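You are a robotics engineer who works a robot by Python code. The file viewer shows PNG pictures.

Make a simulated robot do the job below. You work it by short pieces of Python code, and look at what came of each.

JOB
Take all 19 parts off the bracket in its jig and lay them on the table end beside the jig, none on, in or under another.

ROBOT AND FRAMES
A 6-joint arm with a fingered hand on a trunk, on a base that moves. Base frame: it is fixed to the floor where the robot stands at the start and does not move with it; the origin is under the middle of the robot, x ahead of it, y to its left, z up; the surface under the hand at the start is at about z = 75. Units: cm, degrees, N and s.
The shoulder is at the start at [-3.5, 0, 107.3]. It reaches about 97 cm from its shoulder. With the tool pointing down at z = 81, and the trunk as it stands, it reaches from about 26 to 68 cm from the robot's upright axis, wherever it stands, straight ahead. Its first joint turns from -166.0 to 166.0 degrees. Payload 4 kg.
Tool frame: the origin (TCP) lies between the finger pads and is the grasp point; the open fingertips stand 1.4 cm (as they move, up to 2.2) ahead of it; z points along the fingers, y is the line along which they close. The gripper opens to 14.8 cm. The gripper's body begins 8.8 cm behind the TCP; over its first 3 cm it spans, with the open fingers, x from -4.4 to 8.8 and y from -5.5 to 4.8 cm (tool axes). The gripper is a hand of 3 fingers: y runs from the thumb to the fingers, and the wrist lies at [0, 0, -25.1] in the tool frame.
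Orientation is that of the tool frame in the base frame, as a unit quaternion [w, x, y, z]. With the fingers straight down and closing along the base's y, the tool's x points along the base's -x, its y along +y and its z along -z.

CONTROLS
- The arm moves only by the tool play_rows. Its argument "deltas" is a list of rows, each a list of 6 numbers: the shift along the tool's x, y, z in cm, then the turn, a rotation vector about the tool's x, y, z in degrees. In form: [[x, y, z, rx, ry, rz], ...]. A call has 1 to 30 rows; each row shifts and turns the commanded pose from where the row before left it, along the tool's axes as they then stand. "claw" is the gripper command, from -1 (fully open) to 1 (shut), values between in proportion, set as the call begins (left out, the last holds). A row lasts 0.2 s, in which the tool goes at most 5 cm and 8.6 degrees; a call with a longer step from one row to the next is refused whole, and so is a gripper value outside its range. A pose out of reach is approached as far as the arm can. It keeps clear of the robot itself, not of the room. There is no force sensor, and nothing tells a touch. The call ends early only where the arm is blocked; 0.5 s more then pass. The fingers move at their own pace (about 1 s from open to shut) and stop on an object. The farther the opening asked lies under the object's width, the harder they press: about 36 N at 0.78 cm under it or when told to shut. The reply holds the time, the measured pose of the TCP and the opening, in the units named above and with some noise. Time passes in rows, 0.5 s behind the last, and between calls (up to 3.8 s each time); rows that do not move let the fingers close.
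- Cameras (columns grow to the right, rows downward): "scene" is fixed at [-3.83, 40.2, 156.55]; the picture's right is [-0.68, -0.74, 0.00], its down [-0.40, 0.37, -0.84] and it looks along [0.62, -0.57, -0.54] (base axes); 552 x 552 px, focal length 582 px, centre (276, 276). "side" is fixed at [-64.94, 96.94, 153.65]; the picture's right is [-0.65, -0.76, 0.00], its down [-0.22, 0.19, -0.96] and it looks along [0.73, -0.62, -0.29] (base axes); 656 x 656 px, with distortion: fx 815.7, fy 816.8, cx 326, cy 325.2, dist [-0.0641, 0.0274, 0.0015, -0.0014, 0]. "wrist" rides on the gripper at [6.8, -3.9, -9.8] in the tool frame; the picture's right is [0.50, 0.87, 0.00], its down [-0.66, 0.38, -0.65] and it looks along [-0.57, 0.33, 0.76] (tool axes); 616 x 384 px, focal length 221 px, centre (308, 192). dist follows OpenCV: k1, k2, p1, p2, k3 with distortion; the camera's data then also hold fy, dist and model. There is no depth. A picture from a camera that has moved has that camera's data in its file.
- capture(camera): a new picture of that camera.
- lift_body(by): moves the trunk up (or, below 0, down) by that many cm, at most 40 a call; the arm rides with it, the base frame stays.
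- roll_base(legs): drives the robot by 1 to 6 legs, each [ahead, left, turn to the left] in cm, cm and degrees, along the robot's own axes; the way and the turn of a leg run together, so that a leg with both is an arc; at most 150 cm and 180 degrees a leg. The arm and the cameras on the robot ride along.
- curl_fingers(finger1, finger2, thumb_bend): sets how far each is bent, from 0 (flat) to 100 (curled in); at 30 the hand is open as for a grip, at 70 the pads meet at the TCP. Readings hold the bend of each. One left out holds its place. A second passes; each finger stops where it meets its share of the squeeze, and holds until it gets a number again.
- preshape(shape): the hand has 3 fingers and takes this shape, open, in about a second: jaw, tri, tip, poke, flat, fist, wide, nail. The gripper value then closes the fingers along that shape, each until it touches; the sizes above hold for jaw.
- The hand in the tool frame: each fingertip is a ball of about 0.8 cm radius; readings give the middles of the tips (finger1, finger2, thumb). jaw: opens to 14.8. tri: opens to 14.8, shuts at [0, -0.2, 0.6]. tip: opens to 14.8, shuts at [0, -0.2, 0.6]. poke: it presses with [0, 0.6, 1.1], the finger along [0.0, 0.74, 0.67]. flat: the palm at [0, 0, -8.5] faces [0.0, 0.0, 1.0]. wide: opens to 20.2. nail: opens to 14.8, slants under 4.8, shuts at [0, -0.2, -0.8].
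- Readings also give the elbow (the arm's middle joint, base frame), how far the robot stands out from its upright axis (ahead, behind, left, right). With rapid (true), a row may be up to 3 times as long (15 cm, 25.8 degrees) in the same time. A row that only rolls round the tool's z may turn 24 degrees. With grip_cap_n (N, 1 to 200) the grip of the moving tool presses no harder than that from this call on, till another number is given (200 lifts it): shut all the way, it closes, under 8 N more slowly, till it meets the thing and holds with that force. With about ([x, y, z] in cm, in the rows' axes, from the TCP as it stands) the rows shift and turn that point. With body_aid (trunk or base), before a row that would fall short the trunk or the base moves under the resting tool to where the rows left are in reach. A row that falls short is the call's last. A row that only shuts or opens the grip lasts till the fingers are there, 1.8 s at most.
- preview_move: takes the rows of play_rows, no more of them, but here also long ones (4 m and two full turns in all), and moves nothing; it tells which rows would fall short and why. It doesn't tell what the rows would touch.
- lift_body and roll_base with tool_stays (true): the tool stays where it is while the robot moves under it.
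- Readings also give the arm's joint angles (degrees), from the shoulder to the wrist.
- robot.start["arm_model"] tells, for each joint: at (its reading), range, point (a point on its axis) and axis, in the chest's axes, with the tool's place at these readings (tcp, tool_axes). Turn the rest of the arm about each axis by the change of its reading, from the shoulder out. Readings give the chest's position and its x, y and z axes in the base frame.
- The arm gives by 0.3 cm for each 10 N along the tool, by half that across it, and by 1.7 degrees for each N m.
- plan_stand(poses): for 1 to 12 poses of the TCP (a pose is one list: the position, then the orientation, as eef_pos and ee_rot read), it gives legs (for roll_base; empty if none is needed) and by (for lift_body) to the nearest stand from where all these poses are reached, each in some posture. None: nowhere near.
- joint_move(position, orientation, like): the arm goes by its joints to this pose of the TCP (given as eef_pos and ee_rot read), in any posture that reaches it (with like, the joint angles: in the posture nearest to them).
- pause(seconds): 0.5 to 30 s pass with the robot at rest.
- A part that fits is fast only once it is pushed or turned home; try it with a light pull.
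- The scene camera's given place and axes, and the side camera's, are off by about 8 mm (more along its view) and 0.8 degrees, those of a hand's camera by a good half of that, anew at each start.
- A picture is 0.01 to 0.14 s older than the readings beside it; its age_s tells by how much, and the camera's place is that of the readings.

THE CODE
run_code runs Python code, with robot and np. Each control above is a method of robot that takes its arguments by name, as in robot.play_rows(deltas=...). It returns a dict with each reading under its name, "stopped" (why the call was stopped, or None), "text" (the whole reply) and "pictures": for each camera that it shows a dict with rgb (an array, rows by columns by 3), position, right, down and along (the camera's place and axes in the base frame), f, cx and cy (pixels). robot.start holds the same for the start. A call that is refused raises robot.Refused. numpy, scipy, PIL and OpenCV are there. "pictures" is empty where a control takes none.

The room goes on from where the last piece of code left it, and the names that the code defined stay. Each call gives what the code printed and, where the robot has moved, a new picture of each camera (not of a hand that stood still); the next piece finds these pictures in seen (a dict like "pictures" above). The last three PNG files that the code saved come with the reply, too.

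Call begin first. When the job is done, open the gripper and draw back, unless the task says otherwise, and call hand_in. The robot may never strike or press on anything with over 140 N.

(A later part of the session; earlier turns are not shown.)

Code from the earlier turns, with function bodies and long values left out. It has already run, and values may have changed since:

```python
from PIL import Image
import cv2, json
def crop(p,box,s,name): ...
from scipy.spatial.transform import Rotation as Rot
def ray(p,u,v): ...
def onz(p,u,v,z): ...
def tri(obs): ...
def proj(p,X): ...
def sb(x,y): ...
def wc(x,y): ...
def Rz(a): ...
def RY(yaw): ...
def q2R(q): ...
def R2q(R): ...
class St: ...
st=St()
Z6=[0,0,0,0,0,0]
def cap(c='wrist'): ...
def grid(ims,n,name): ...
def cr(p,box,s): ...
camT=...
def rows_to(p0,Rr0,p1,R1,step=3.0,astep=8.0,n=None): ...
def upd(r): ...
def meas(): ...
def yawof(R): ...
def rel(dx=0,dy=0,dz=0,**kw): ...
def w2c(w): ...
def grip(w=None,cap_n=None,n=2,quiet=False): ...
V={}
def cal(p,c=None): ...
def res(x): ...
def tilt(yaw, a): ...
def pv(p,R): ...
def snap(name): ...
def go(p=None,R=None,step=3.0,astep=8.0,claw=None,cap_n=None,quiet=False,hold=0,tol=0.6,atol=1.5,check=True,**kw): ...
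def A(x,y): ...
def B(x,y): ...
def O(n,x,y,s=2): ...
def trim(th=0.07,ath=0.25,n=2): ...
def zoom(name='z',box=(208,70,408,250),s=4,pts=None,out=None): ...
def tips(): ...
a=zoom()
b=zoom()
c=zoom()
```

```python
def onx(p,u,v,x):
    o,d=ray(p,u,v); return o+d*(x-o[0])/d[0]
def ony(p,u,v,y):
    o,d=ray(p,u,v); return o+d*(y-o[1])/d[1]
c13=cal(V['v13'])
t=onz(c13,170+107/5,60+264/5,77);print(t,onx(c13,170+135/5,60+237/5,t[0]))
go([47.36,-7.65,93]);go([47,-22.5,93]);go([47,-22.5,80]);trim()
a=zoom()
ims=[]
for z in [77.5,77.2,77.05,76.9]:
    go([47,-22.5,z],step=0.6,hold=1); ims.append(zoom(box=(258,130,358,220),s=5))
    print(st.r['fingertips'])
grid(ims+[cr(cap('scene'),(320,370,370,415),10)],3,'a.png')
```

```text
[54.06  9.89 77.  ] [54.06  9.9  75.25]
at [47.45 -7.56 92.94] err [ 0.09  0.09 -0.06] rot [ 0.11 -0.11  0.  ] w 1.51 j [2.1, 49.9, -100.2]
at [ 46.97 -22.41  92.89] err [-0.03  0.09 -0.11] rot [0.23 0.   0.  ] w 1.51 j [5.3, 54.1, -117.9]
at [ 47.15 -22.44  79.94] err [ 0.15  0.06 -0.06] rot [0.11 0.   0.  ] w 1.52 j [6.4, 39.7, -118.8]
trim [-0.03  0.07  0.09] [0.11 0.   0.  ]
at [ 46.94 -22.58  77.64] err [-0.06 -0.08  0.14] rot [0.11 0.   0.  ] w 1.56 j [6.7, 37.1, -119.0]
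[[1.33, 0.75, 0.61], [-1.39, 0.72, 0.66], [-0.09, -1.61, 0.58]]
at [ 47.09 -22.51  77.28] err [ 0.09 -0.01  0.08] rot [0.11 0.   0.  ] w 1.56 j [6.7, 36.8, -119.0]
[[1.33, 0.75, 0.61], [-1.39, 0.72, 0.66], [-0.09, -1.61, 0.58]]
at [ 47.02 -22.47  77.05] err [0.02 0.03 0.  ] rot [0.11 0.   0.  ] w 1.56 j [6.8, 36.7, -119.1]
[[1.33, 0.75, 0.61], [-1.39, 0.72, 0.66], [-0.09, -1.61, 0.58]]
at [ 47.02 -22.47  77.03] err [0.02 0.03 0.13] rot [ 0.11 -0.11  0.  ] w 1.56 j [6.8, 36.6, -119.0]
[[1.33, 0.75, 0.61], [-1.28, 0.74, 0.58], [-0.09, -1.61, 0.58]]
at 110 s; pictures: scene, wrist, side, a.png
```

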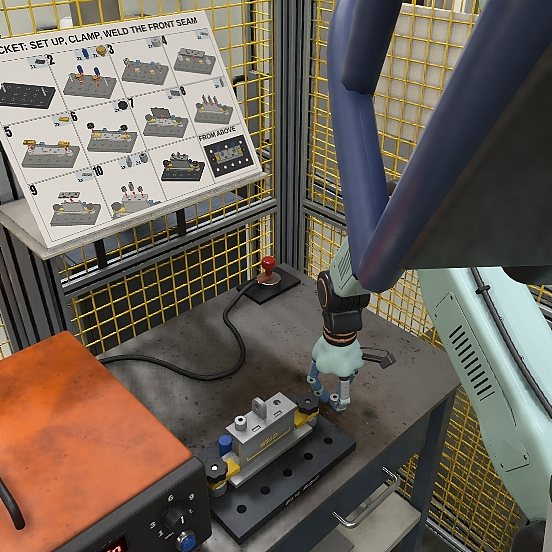

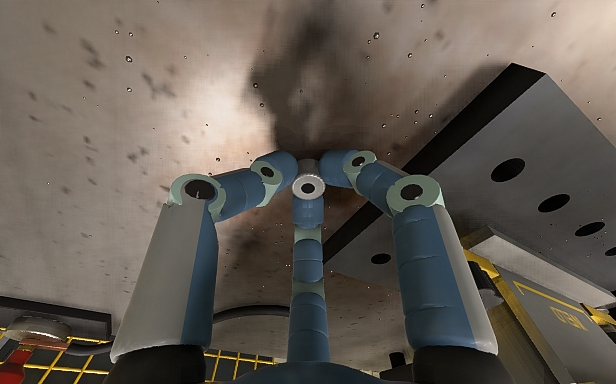

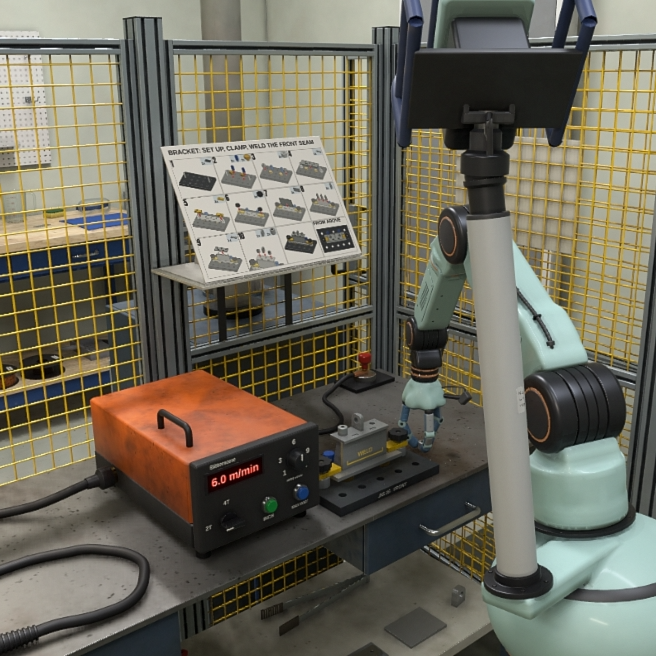

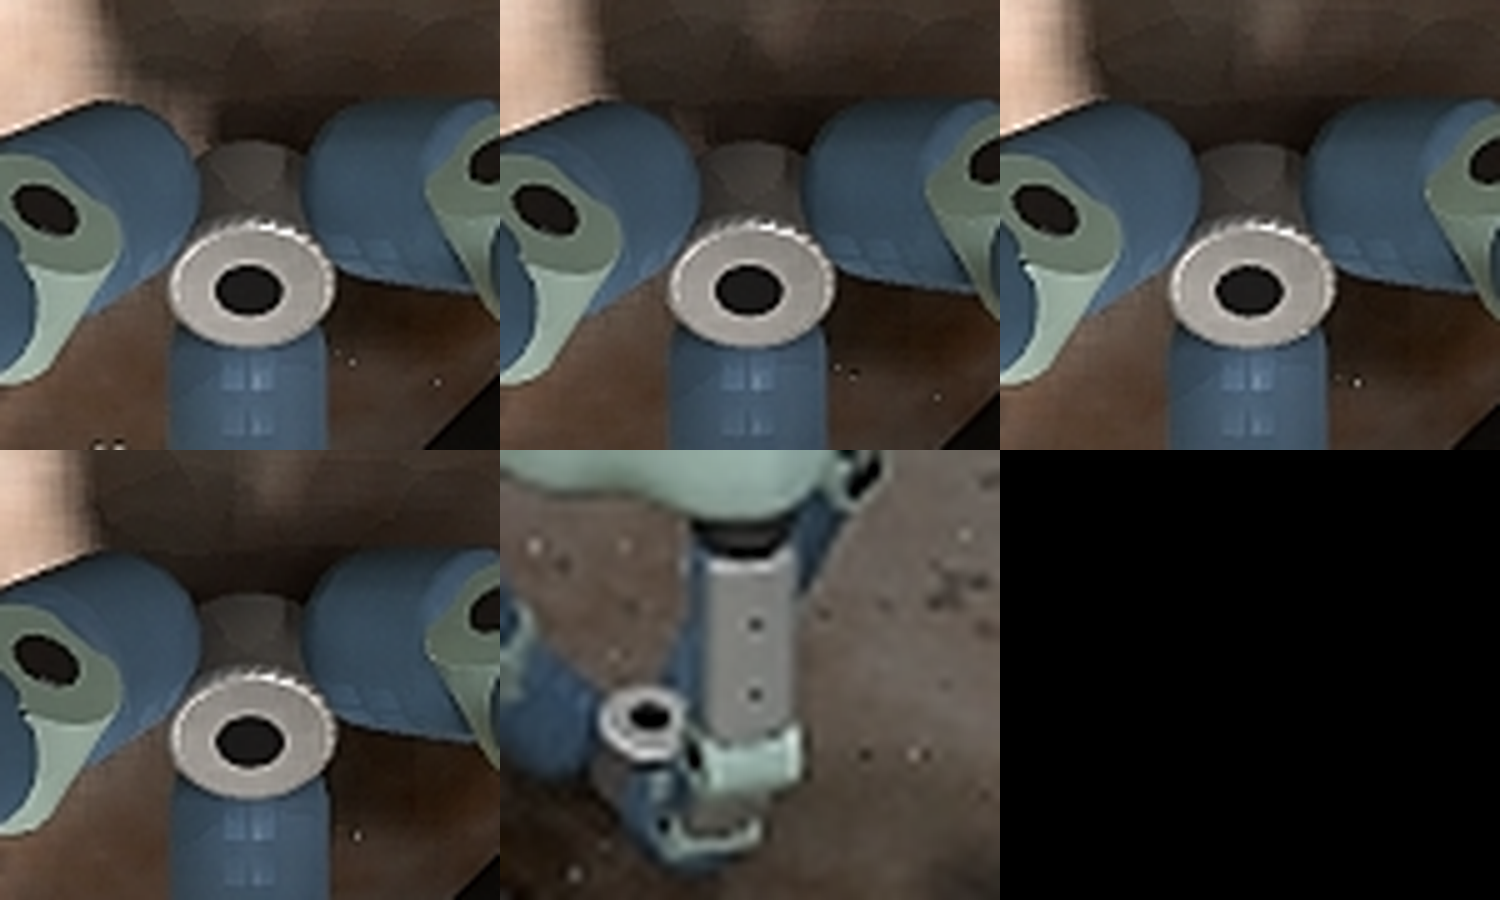

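```python
go([47,-22.5,77.0],step=0.5)
grip(2.1,n=3);a=zoom(box=(258,130,358,220),s=5)
grip(3.2,n=3);b=zoom(box=(258,130,358,220),s=5)
rel(dz=3,step=1);c=zoom(box=(258,100,358,190),s=5)
go([47,-22.5,93])
grid([a,b,c],3,'a.png')
```

```text
at [ 47.02 -22.47  77.04] err [0.02 0.03 0.04] rot [0.11 0.   0.  ] w 1.56 j [6.8, 36.6, -119.0]
grip 1.96 [[1.59, 0.88, 0.64], [-1.47, 0.88, 0.62], [-0.01, -1.78, 0.58]] [47.02, -22.46, 77.0]
grip 3.15 [[2.12, 1.18, 0.63], [-2.15, 1.24, 0.63], [0.02, -2.38, 0.6]] [47.02, -22.47, 77.01]
at [ 47.09 -22.38  79.89] err [ 0.09  0.12 -0.11] rot [ 0.11 -0.11  0.  ] w 3.15 j [6.4, 39.3, -118.7]
at [ 46.93 -22.51  92.99] err [-0.07 -0.01 -0.01] rot [ 0.11 -0.11  0.  ] w 3.15 j [5.2, 53.9, -117.9]
at 116 s; pictures: scene, wrist, side, a.png
```

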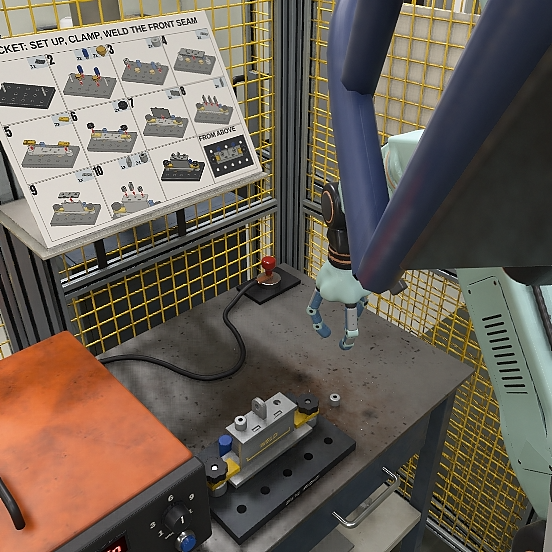

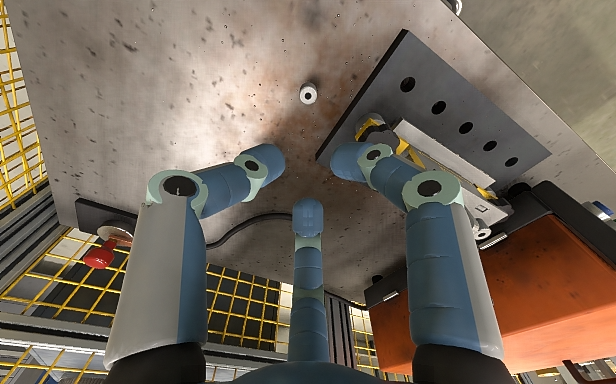

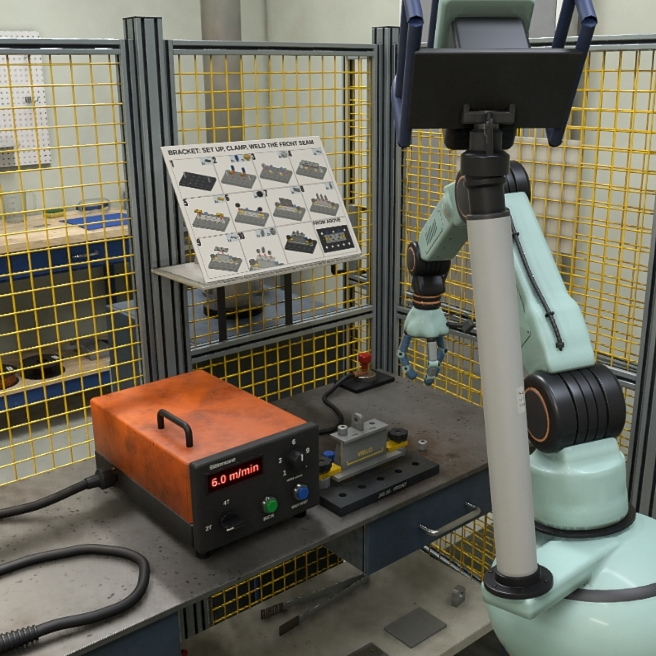

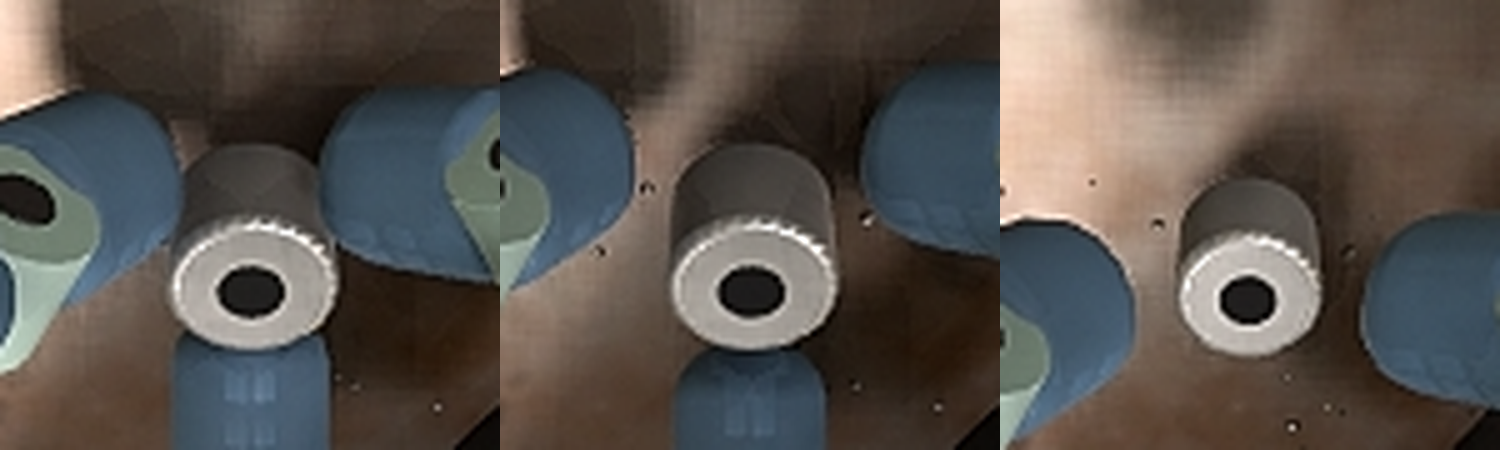

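```python
ZB=(238,100,378,230)
grip(3.4)
go([47.36,0.37,93],-60);go([47.36,0.37,89.5]);go([47.36,0.37,87.2],step=1);trim()
a=zoom(box=ZB,pts=[[47.36,0.37,87.3]])
r=grip(None,cap_n=10,n=5)
assert 1.2<r['gripper_width']<2.2
rel(dz=0.6,step=0.3); rel(dz=2.4,step=0.6); b=zoom(box=ZB)
assert 1.2<st.r['gripper_width']<2.2
go([47.36,0.37,93]);go([47,-27,93],0);go([47,-27,80]);go([47,-27,77.6],step=1);trim()
go([47,-27,77.03],step=0.3,hold=1);c=zoom(box=ZB)
grip(2.1,n=3);grip(3.2,n=3);rel(dz=3,step=1);d=zoom(box=ZB)
go([47,-27,93])
grid([a,b,c,d],2,'a.png')
```

```text
grip 3.36 [[2.25, 1.25, 0.6], [-2.19, 1.24, 0.69], [-0.01, -2.49, 0.59]] [46.9, -22.44, 93.0]
at [47.18  0.34 92.88] err [-0.18 -0.03 -0.12] rot [-0.21 -0.14 -0.  ] w 3.37 j [-0.5, 48.9, -28.9]
at [47.25  0.49 89.35] err [-0.11  0.12 -0.15] rot [-0.31 -0.08 -0.  ] w 3.37 j [-0.4, 44.5, -29.1]
at [47.27  0.48 87.13] err [-0.09  0.11 -0.07] rot [-0.21 -0.14 -0.  ] w 3.37 j [-0.5, 41.6, -29.1]
trim [-0.04  0.02 -0.06] [ 0.02  0.26 -0.1 ]
grip 1.58 [[1.29, 0.65, 0.6], [-1.44, 0.72, 0.6], [0.02, -1.48, 0.5]] [47.34, 0.41, 87.12]
at [47.41  0.31 87.81] err [ 0.05 -0.06  0.01] rot [ 0.11  0.2  -0.1 ] w 1.58 j [0.1, 43.0, -29.7]
at [47.41  0.19 90.17] err [ 0.05 -0.18 -0.03] rot [ 0.11  0.2  -0.1 ] w 1.58 j [0.1, 46.1, -29.8]
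at [47.28  0.37 93.13] err [-0.08  0.    0.13] rot [ 0.11  0.2  -0.1 ] w 1.58 j [0.1, 49.7, -29.8]
at [ 46.84 -27.08  92.94] err [-0.16 -0.08 -0.06] rot [ 0.23 -0.11  0.34] w 1.58 j [6.0, 56.3, -122.9]
at [ 47.02 -26.95  79.82] err [ 0.02  0.05 -0.18] rot [ 0.11 -0.11  0.23] w 1.59 j [7.0, 42.1, -123.4]
at [ 47.   -27.08  77.42] err [ 0.   -0.08 -0.18] rot [ 0.11 -0.11  0.23] w 1.59 j [7.2, 40.0, -123.5]
trim [ 0.09  0.05 -0.05] [ 0.11 -0.11 -0.23]
at [ 47.17 -27.14  77.11] err [ 0.17 -0.14  0.08] rot [ 0.11 -0.11 -0.23] w 1.59 j [7.3, 39.7, -123.1]
grip 1.99 [[1.46, 0.86, 0.61], [-1.61, 0.9, 0.62], [0.0, -1.73, 0.51]] [47.15, -27.14, 77.15]
grip 3.08 [[2.08, 1.19, 0.54], [-2.11, 1.21, 0.57], [0.04, -2.38, 0.59]] [47.15, -27.14, 77.15]
at [ 47.1  -27.    80.07] err [0.1  0.   0.04] rot [ 0.   -0.11 -0.23] w 3.08 j [7.0, 42.4, -122.8]
at [ 47.12 -27.06  92.95] err [ 0.12 -0.06 -0.05] rot [ 0.   -0.11 -0.23] w 3.08 j [5.8, 56.5, -121.9]
at 138 s; pictures: scene, wrist, side, a.png
```

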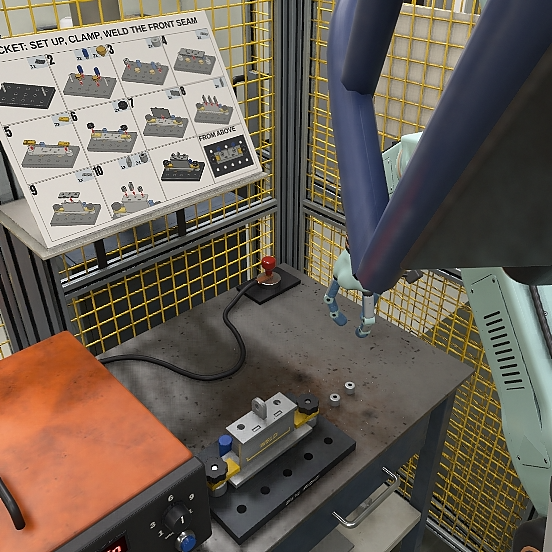

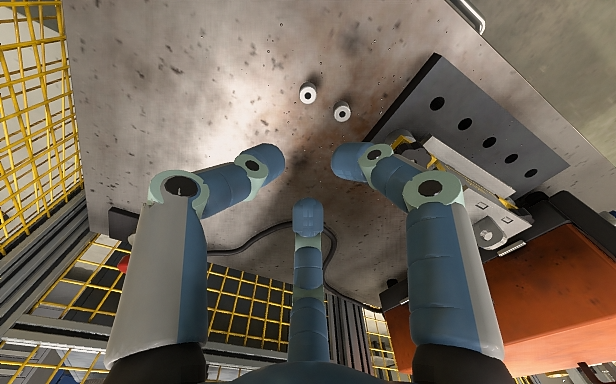

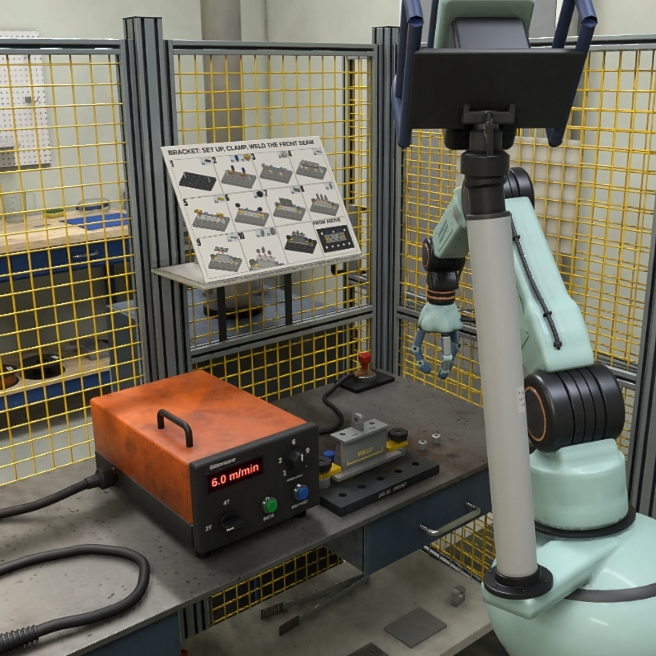

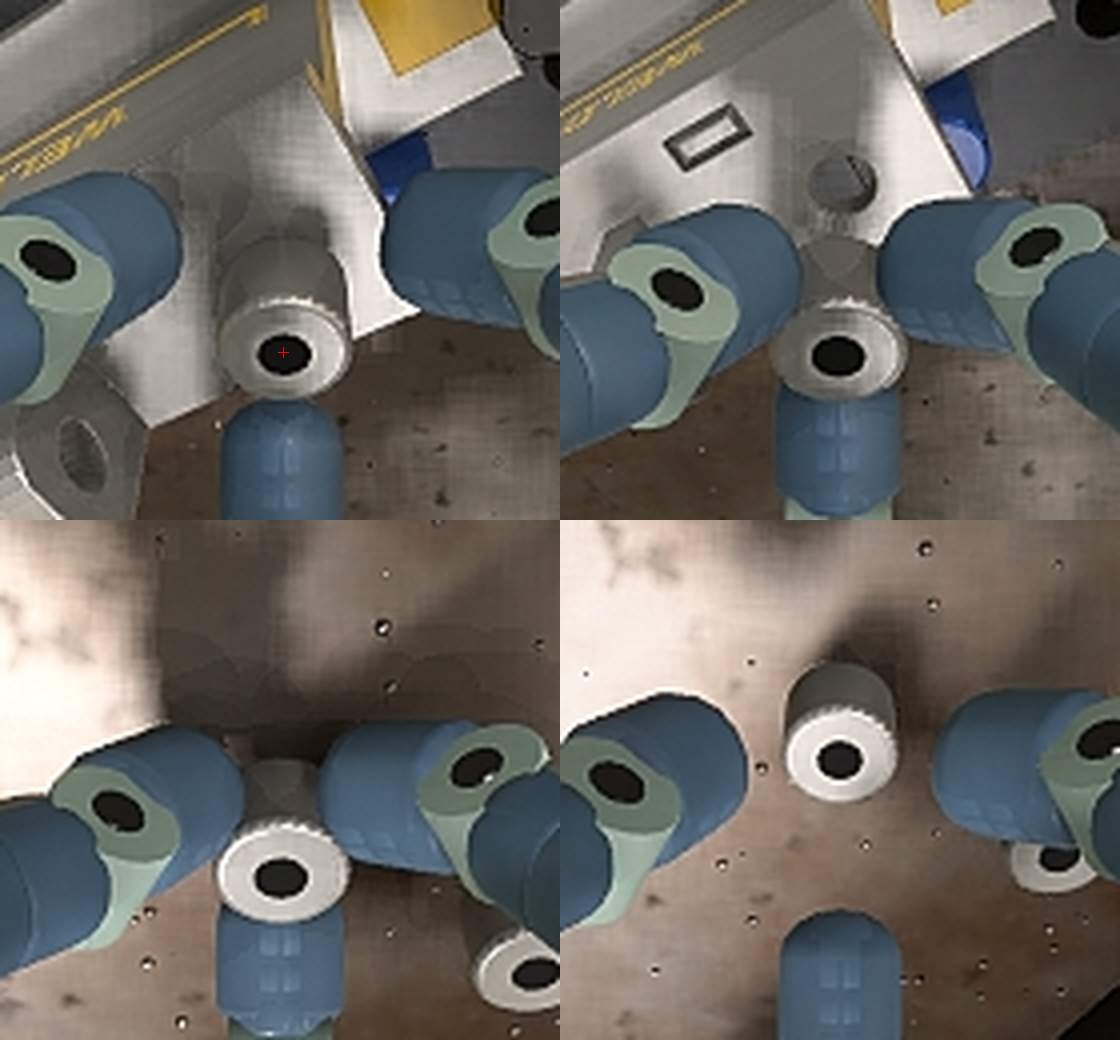

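```python
go([47.4,-9,93],50);grip(7);go([47.4,-9,89.5],hold=2)
p=snap('lug');box=(238,130,378,260);s=8
im=cr(p,box,s).copy();c=cal(p)
for x in np.arange(45,50.1,0.5):
    for z in np.arange(85,90.1,0.5):
        u,v=proj(c,[x,-4.02,z])[0]; cv2.circle(im,(int((u-box[0])*s),int((v-box[1])*s)),3 if (x%1==0 and z%1==0) else 1,(255,0,0),-1)
        if (x==45 and z%1==0) or (z==90 and x%1==0): cv2.putText(im,'%d,%d'%(x,z),(int((u-box[0])*s),int((v-box[1])*s)),0,0.5,(255,255,0))
Image.fromarray(im).save('a.png')
```

```text
at [47.59 -8.94 93.1 ] err [0.19 0.06 0.1 ] rot [-0.3   0.11 -0.46] w 3.08 j [1.9, 50.6, -151.0]
grip 6.88 [[3.74, 2.09, 0.59], [-3.68, 2.1, 0.58], [0.04, -4.31, 0.65]] [47.59, -8.97, 93.11]
at [47.47 -9.14 89.58] err [ 0.07 -0.14  0.08] rot [-0.05  0.1  -0.71] w 6.89 j [2.2, 46.1, -151.2]
at 141 s; pictures: scene, wrist, side, a.png
```

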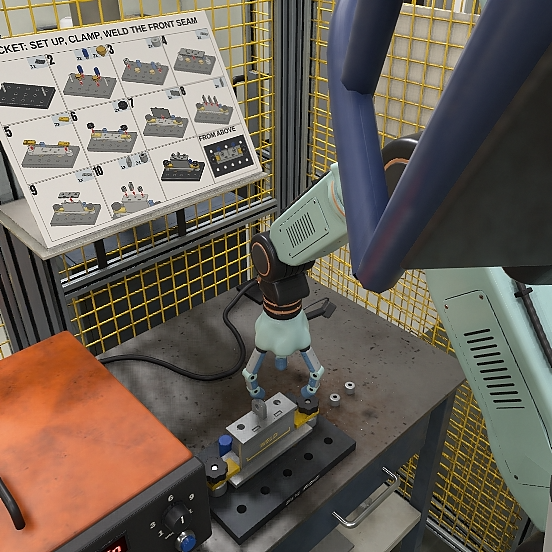

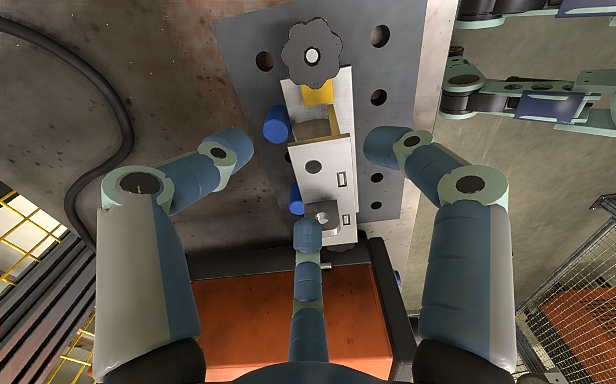

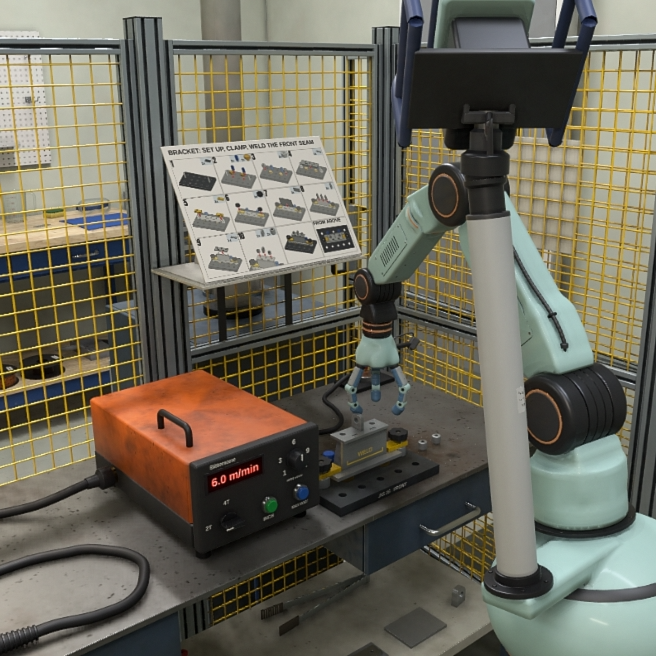

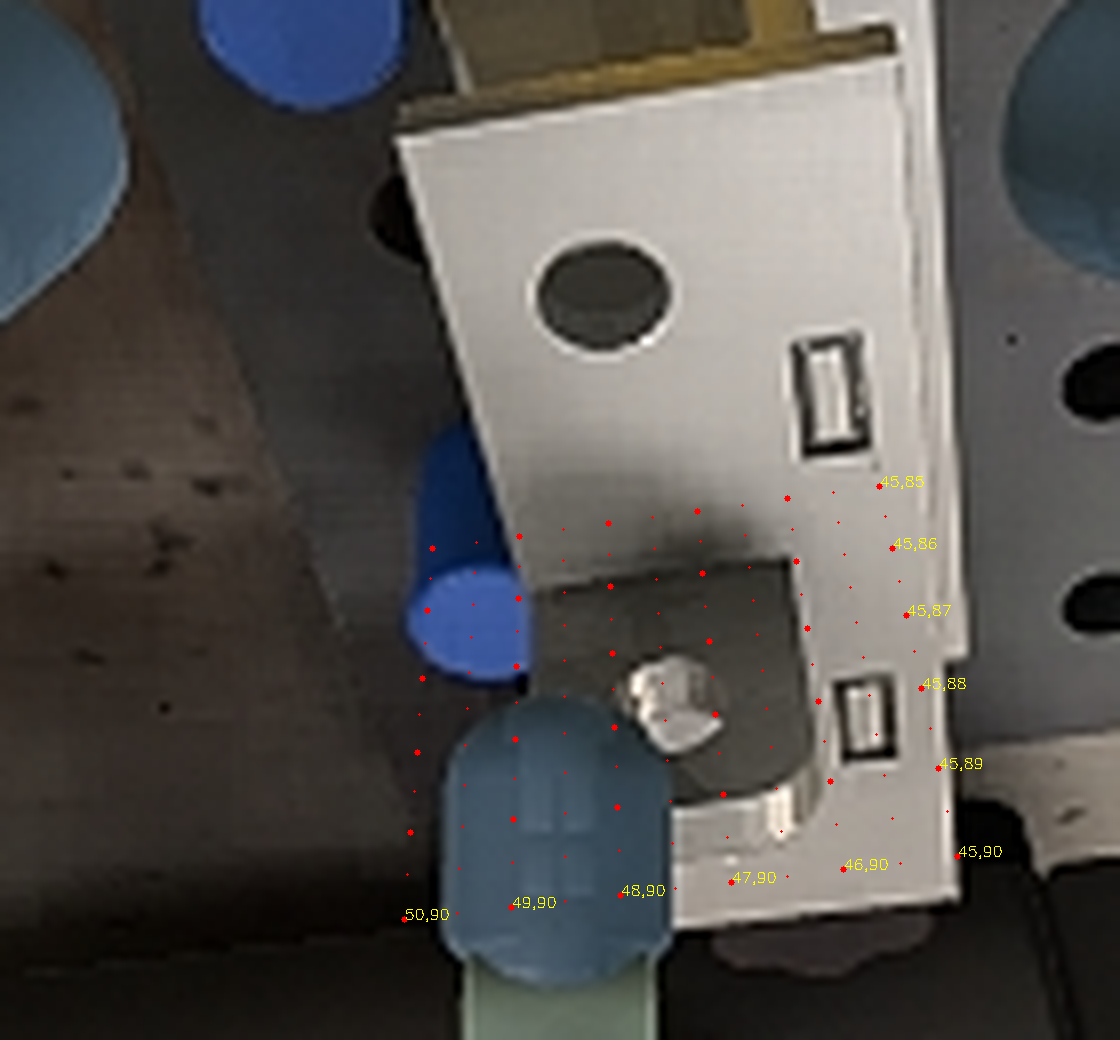

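```python
go([47.4,-10,90.5]);go([47.4,-10,94])
cT=cal(camT)
FM=[]
for rt,a,b in [(1.55,(196,187),(268,170)),(2.28,(177,186),(253,166)),(3.0,(167,185),(241,162)),(4.5,(130,184),(213,151)),(8.2,(124,183),(140,121))]:
    pa=onx(cT,*a,0.9);pb=onx(cT,*b,0.9); FM.append([rt,-pa[1],pa[2],-pb[1],pb[2]])
FM=np.array([[0.5,4.5,-3.9,2.0,-1.3]]+FM);print(FM)
def hand_pts(w):
    rt=w/2+0.8 if np.isscalar(w) else None
    out=[]
    for i,a in enumerate([30,150,270]):
        r_=rt if rt is not None else w[i]
        f=[np.interp(r_,FM[:,0],FM[:,j]) for j in range(1,5)]
        e=np.array([np.cos(np.radians(a)),np.sin(np.radians(a)),0]);ez=np.array([0,0,1.])
        ch=[(e*r_+ez*0.6,0.82),(e*f[2]+ez*f[3],1.05),(e*f[0]+ez*f[1],1.15),(e*3.8-ez*9,1.2)]
        for (p0,r0),(p1,r1) in zip(ch[:-1],ch[1:]):
            for t in np.linspace(0,1,6): out.append((*(p0+(p1-p0)*t),r0+(r1-r0)*t,i))
        for z in (-10,-11.5,-13): out.append((*(e*3.3+ez*z),1.9,3))
    for z,r_ in [(-12,3.6),(-15,4),(-18,4),(-21,4.5),(-25,6)]: out.append((0,0,z,r_,3))
    out+= [(7.6,-4.4,-10.8,2.2,4),(5.5,-3.2,-12,1.5,4)]
    return np.array(out)
OB={'table':('b',[33.5,-51.5,70],[91,60,75.05]),'jig':('b',[37.05,-17.2,75],[54.1,9.95,77]),'welder':('b',[39.5,12.4,75],[78,40,94.2]),'hinge':('b',[48,12.0,81.4],[52.4,12.6,82.8]),
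'shelf':('b',[66,-27,113],[90,19,150]),'fence':('b',[20,-60,0],[95,-53,200]),
'base':('b',[43.3,-12.35,78.1],[49.3,5.15,78.95]),'top':('b',[44.45,-9.65,85.0],[48.9,2.4,85.65]),'web':('b',[45.1,-9.2,78.9],[45.75,1.95,85.65]),
'gus':('b',[45.7,-8.6,78.9],[49.3,1.3,85.05]),'lug':('b',[46,-4.03,85.6],[48.8,-3.22,89.05]),
'knobR':('c',[46.25,-14.18],2.25,80.1,82.3),'knobL':('c',[46.25,6.92],2.25,80.1,82.3),'strapR':('b',[44.9,-15.8,79],[47.6,-10.1,80.1]),'strapL':('b',[44.9,2.9,79],[47.6,8.6,80.1]),
'spR':('c',[46.25,-14.18],1.5,77,79),'spL':('c',[46.25,6.92],1.5,77,79),'studR':('c',[46.25,-14.18],.45,77,82.05),'studL':('c',[46.25,6.92],.45,77,82.05),
'pinR':('c',[50.6,-8.63],1.25,77,80.8),'pinL':('c',[50.6,1.37],1.25,77,80.8),
'boss1':('c',[47,-22.5],1,75,77.3),'boss2':('c',[47.1,-27.1],1,75,77.3)}
def sd(o,X):
    if o[0]=='b':
        lo,hi=np.array(o[1]),np.array(o[2]);q=np.maximum(lo-X,X-hi)
    else:
        q=np.stack([np.hypot(X[:,0]-o[1][0],X[:,1]-o[1][1])-o[2],np.maximum(o[3]-X[:,2],X[:,2]-o[4])],1)
    return np.linalg.norm(np.maximum(q,0),axis=1)+np.minimum(q.max(1),0)
def clear(p,R,w,skip=(),th=1.0):
    if np.isscalar(R):R=RY(R)
    Hh=hand_pts(w);X=np.array(p)+Hh[:,:3]@R.T;out={}
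    for k,o in OB.items():
        if k in skip: continue
        d=sd(o,X)-Hh[:,3];i=d.argmin()
        if d[i]<th: out[k]=(round(float(d[i]),2),['f1','f2','th','body','cam'][int(Hh[i,4])])
    return out
def pathclear(p,R,w,skip=(),th=1.0,p0=None,R_0=None):
    if np.isscalar(R):R=RY(R)
    p0=st.p if p0 is None else np.array(p0,float);Ra=st.R if R_0 is None else R_0
    wv=Rot.from_matrix(Ra.T@R).as_rotvec();out={}
    n=int(max(4,np.linalg.norm(p-p0)/0.7,np.degrees(np.linalg.norm(wv))/5))
    for t in np.linspace(0,1,n+1)[1:]:
        for k,v in clear(p0+(p-p0)*t,Ra@Rot.from_rotvec(wv*t).as_matrix(),w,skip,th).items():
            if k not in out or v[0]<out[k][0]: out[k]=v
    return out
st.skip=()
def mv(p=None,R=None,m=0.15,w=None,**kw):
    p=st.p.copy() if p is None else np.array(p,float)
    R=st.R if R is None else (RY(R) if np.isscalar(R) else R)
    if w is None: w=list(np.hypot(*np.array(st.r['fingertips'])[:,:2].T))
    c=pathclear(p,R,w,st.skip)
    if c: print('  near',c)
    if any(v[0]<m for v in c.values()): raise RuntimeError('clearance')
    return go(p,R,**kw)
print(clear([47.47,-9.14,89.58],50,6.9))
def TX(a,yaw=0): return Rot.from_euler('x',-a,degrees=True).as_matrix()@RY(yaw)
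print(TX(50)[:,2])
print(clear([47.4,-3.3,88.35],0,3))
```

```text
at [47.53 -9.89 90.54] err [0.13 0.11 0.04] rot [-0.05  0.1  -0.71] w 6.89 j [2.5, 47.5, -152.4]
at [47.64 -9.99 93.95] err [ 0.24  0.01 -0.05] rot [-0.1  -0.05 -0.71] w 6.89 j [2.3, 51.9, -152.3]
[[ 0.5   4.5  -3.9   2.   -1.3 ]
 [ 1.55  5.06 -4.02  2.74 -1.36]
 [ 2.28  5.57 -4.28  3.45 -1.55]
 [ 3.    5.83 -4.38  4.   -1.64]
 [ 4.5   6.65 -4.84  5.21 -1.72]
 [ 8.2   6.78 -4.87  7.92 -1.83]]
{'lug': (0.0, 'f2')}
[ 0.   -0.77 -0.64]
{'lug': (0.4, 'f1')}
at 143 s; pictures: scene, wrist, side
```

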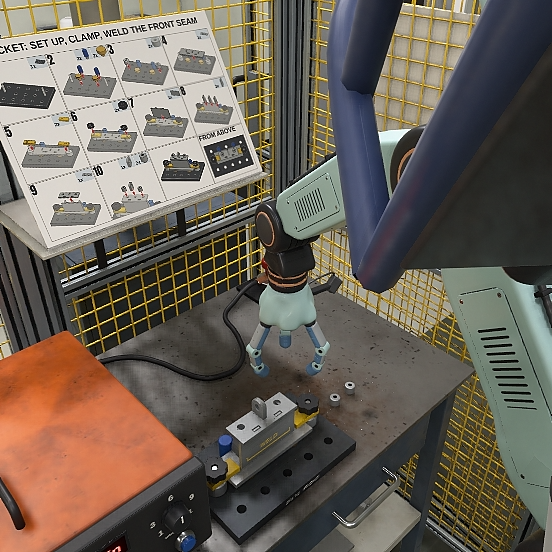

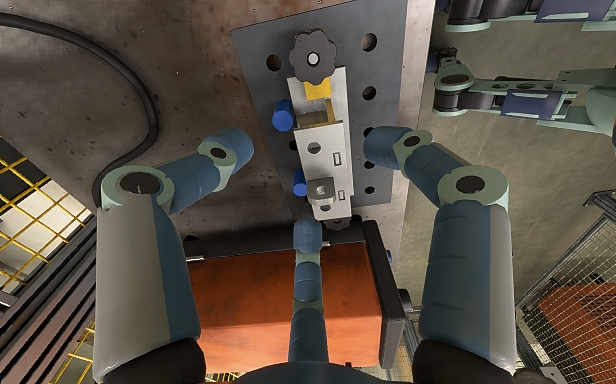

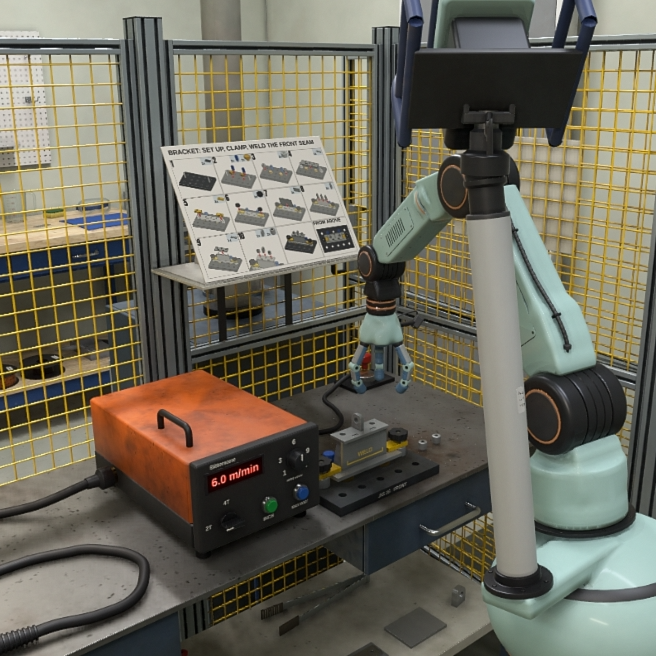

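```python
grip(3.0,n=4)
mv([47.4,-3.27,94],0);mv([47.4,-3.27,91]);trim();mv([47.4,-3.27,88.35],step=1);trim()
a=zoom(box=ZB)
r=grip(None,cap_n=10,n=6);b=zoom(box=ZB)
del OB['lug']
rel(dz=0.6,step=0.3);c=zoom(box=ZB); rel(dz=2.4,step=0.6); d=zoom(box=ZB)
print(st.r['fingertips'])
grid([a,b,c,d],2,'a.png')
```

```text
grip 2.95 [[2.04, 1.1, 0.63], [-1.87, 1.2, 0.6], [0.03, -2.3, 0.57]] [47.65, -9.99, 93.95]
at [47.62 -3.3  94.05] err [ 0.22 -0.03  0.05] rot [-0.11  0.34 -0.57] w 2.95 j [0.7, 51.6, -93.8]
  near {'lug': (0.98, 'f2')}
at [47.59 -3.28 91.24] err [ 0.19 -0.01  0.24] rot [ 0.    0.46 -0.23] w 2.95 j [0.8, 47.8, -94.0]
trim [0.01 0.16 0.09] [ 0.   -0.34  0.23]
  near {'lug': (0.36, 'f2')}
at [47.41 -3.35 88.46] err [ 0.01 -0.08  0.11] rot [ 0.   -0.23  0.23] w 2.95 j [1.0, 43.1, -94.7]
trim [-0.14  0.15  0.1 ] [ 0.11 -0.11 -0.34]
grip 1.1 [[0.72, 0.6, 0.2], [-0.74, 0.55, 0.25], [0.04, -1.23, 0.59]] [47.27, -3.16, 88.43]
at [47.38 -3.   89.08] err [-0.02  0.27  0.13] rot [ 0.11 -0.11 -0.23] w 1.05 j [1.0, 44.2, -94.3]
at [47.31 -3.22 91.47] err [-0.09  0.05  0.12] rot [ 0.11 -0.11 -0.34] w 1.08 j [1.0, 47.3, -94.3]
[[0.56, 0.58, 0.28], [-0.62, 0.56, 0.36], [0.04, -1.23, 0.59]]
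at 155 s; pictures: scene, wrist, side, a.png
```

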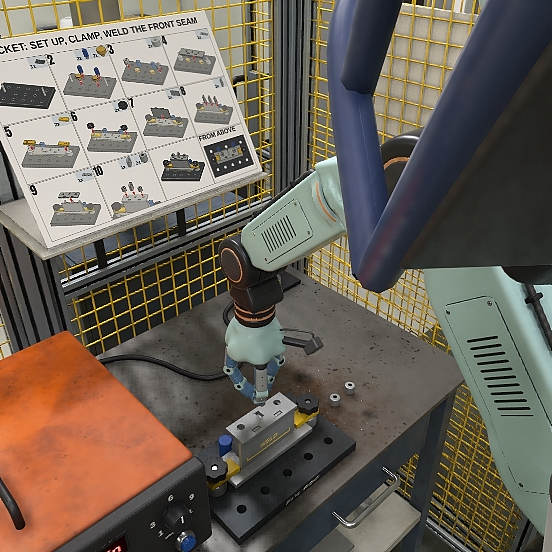

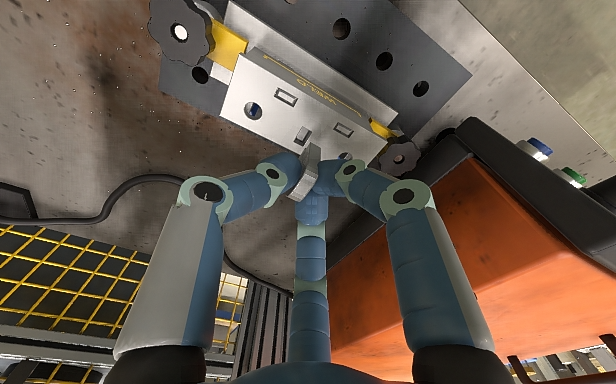

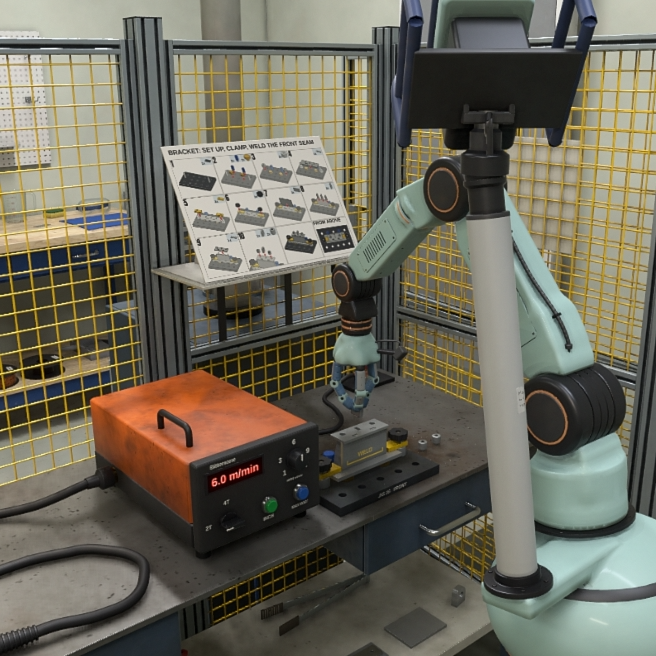

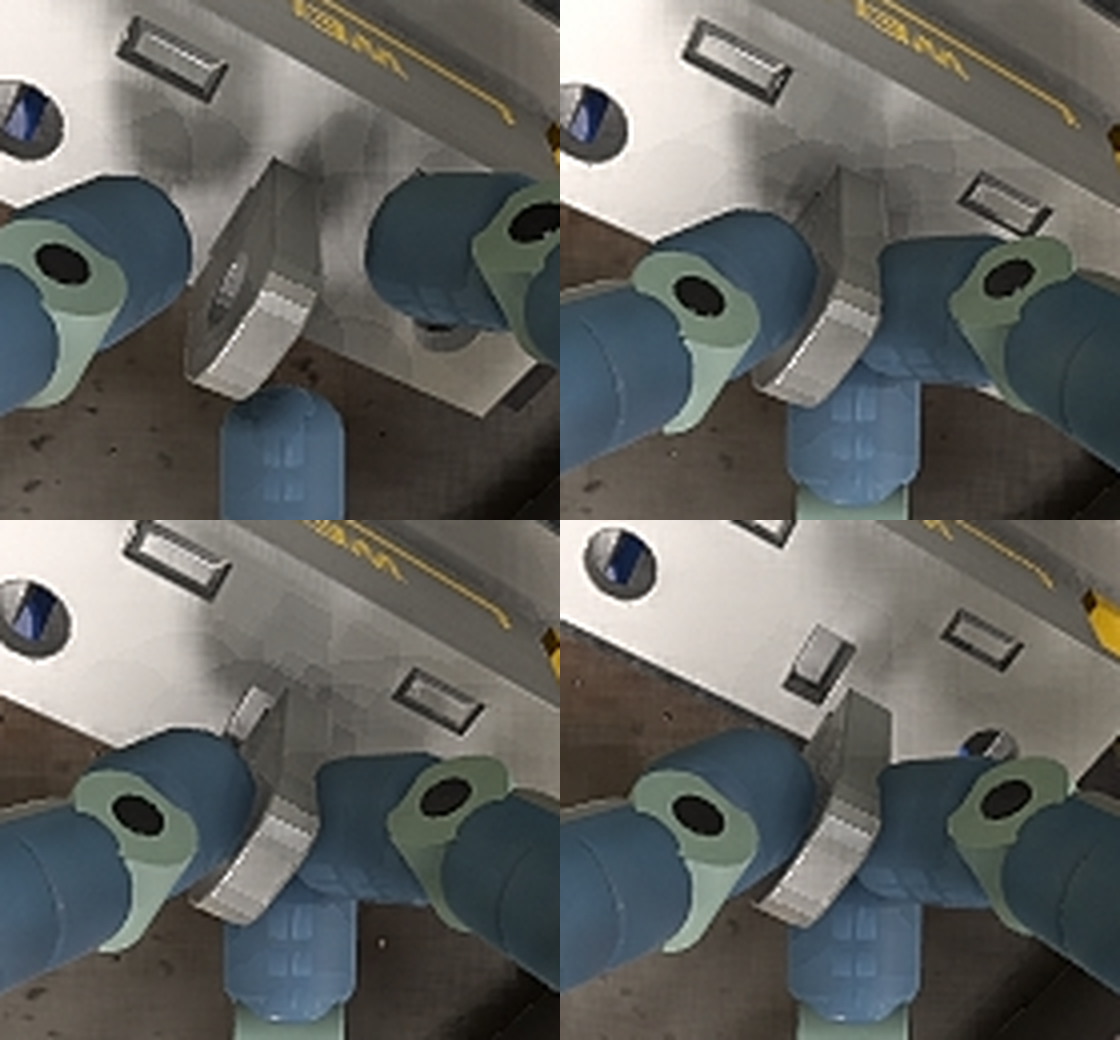

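```python
def TL(th,az=0,yaw=0): return Rz(az)@TX(th,yaw)
mv([47.4,-3.27,94]);mv([53,-30,90])
R=TL(50,20)
mv([56,-31,86],R)
low=np.array([0,0.05,3.33])
tgt=np.array([65.5,-28.5,75.05])-R@low;print(tgt)
mv(tgt+[0,0,4]);mv(tgt+[0,0,0.6],step=1);trim()
a=zoom(box=ZB)
mv(tgt+[0,0,0.05],step=0.3,hold=1);b=zoom(box=ZB)
grid([a,b],2,'a.png')
```

```text
at [47.46 -3.26 93.99] err [ 0.06  0.01 -0.01] rot [ 0.11 -0.11 -0.34] w 1.08 j [0.9, 50.9, -94.2]
at [ 52.71 -29.89  89.97] err [-0.29  0.11 -0.03] rot [ 0.11 -0.11 -0.23] w 1.08 j [5.4, 62.3, -121.0]
at [ 55.71 -30.93  86.07] err [-0.29  0.07  0.07] rot [ 0.3   0.03 -0.42] w 1.08 j [-85.5, 37.8, -49.4]
[ 64.64 -26.13  77.23]
at [ 64.42 -26.15  81.25] err [-0.22 -0.02  0.02] rot [-0.07  0.07 -0.22] w 1.08 j [-73.7, 44.2, -59.9]
at [ 64.52 -26.    77.9 ] err [-0.12  0.13  0.07] rot [-0.06 -0.04 -0.17] w 1.08 j [-75.7, 43.7, -57.1]
trim [ 0.07 -0.04 -0.12] [-0.06 -0.04 -0.17]
  near {'table': (0.7, 'f2')}
at [ 64.57 -26.28  77.31] err [-0.07 -0.15  0.03] rot [-0.06 -0.04 -0.17] w 1.08 j [-75.8, 43.5, -57.1]
at 164 s; pictures: scene, wrist, side, a.png
```

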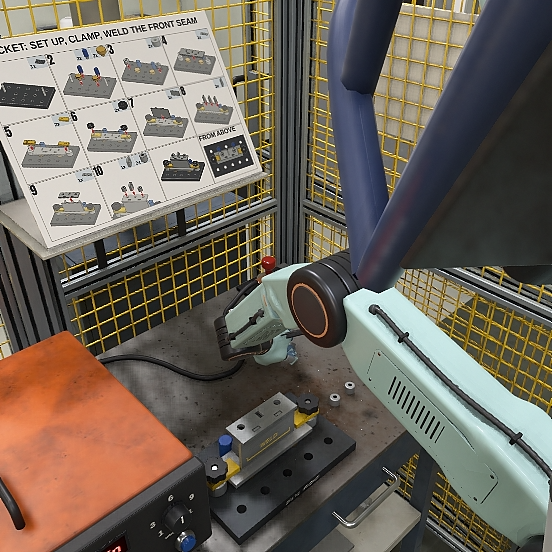

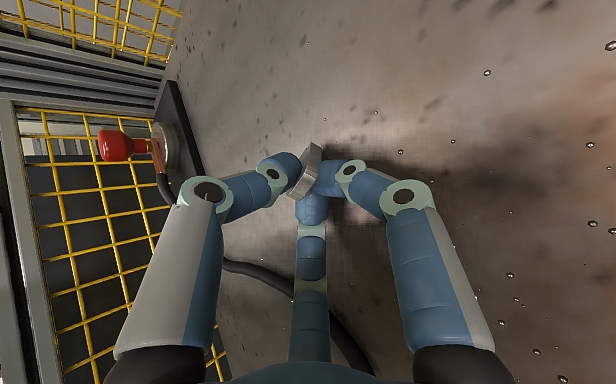

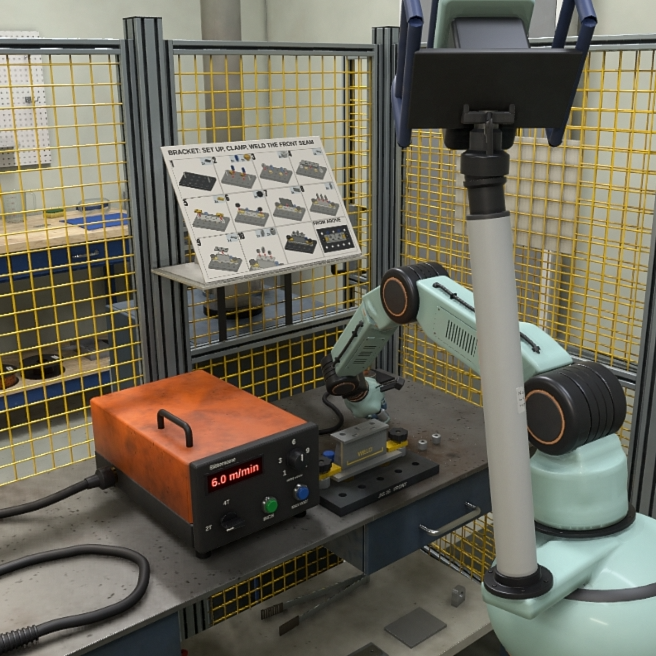

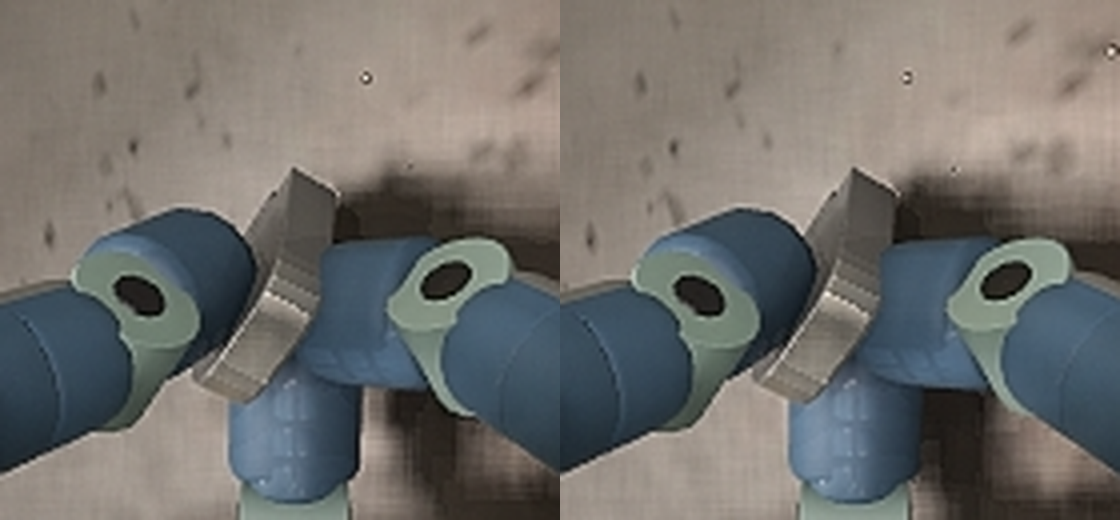

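```python
grip(1.6,n=3);a=zoom(box=ZB)
grip(2.4,n=3);b=zoom(box=ZB)
back=-(st.R[:,2]*[1,1,0]);back/=np.linalg.norm(back)
go(st.p+back*0.5+[0,0,0.35],claw=w2c(3.8),step=0.2,hold=1);c=zoom(box=ZB)
go(st.p+back*2+[0,0,0.3],step=0.4);d=zoom(box=ZB)
grid([a,b,c,d],2,'a.png')
```

```text
grip 1.58 [[1.35, 0.83, 0.64], [-1.33, 0.82, 0.64], [0.02, -1.64, 0.56]] [64.56, -26.28, 77.33]
grip 2.27 [[1.66, 0.9, 0.59], [-1.71, 1.05, 0.57], [-0.03, -2.01, 0.57]] [64.56, -26.28, 77.32]
at [ 64.5  -25.86  77.51] err [ 0.03 -0.2  -0.12] rot [-0.06 -0.04 -0.17] w 3.61 j [-75.9, 43.7, -56.7]
at [ 63.8  -23.84  78.01] err [ 0.02 -0.06  0.08] rot [ 0.04  0.03 -0.06] w 3.61 j [-76.6, 44.6, -54.2]
at 169 s; pictures: scene, wrist, side, a.png
```

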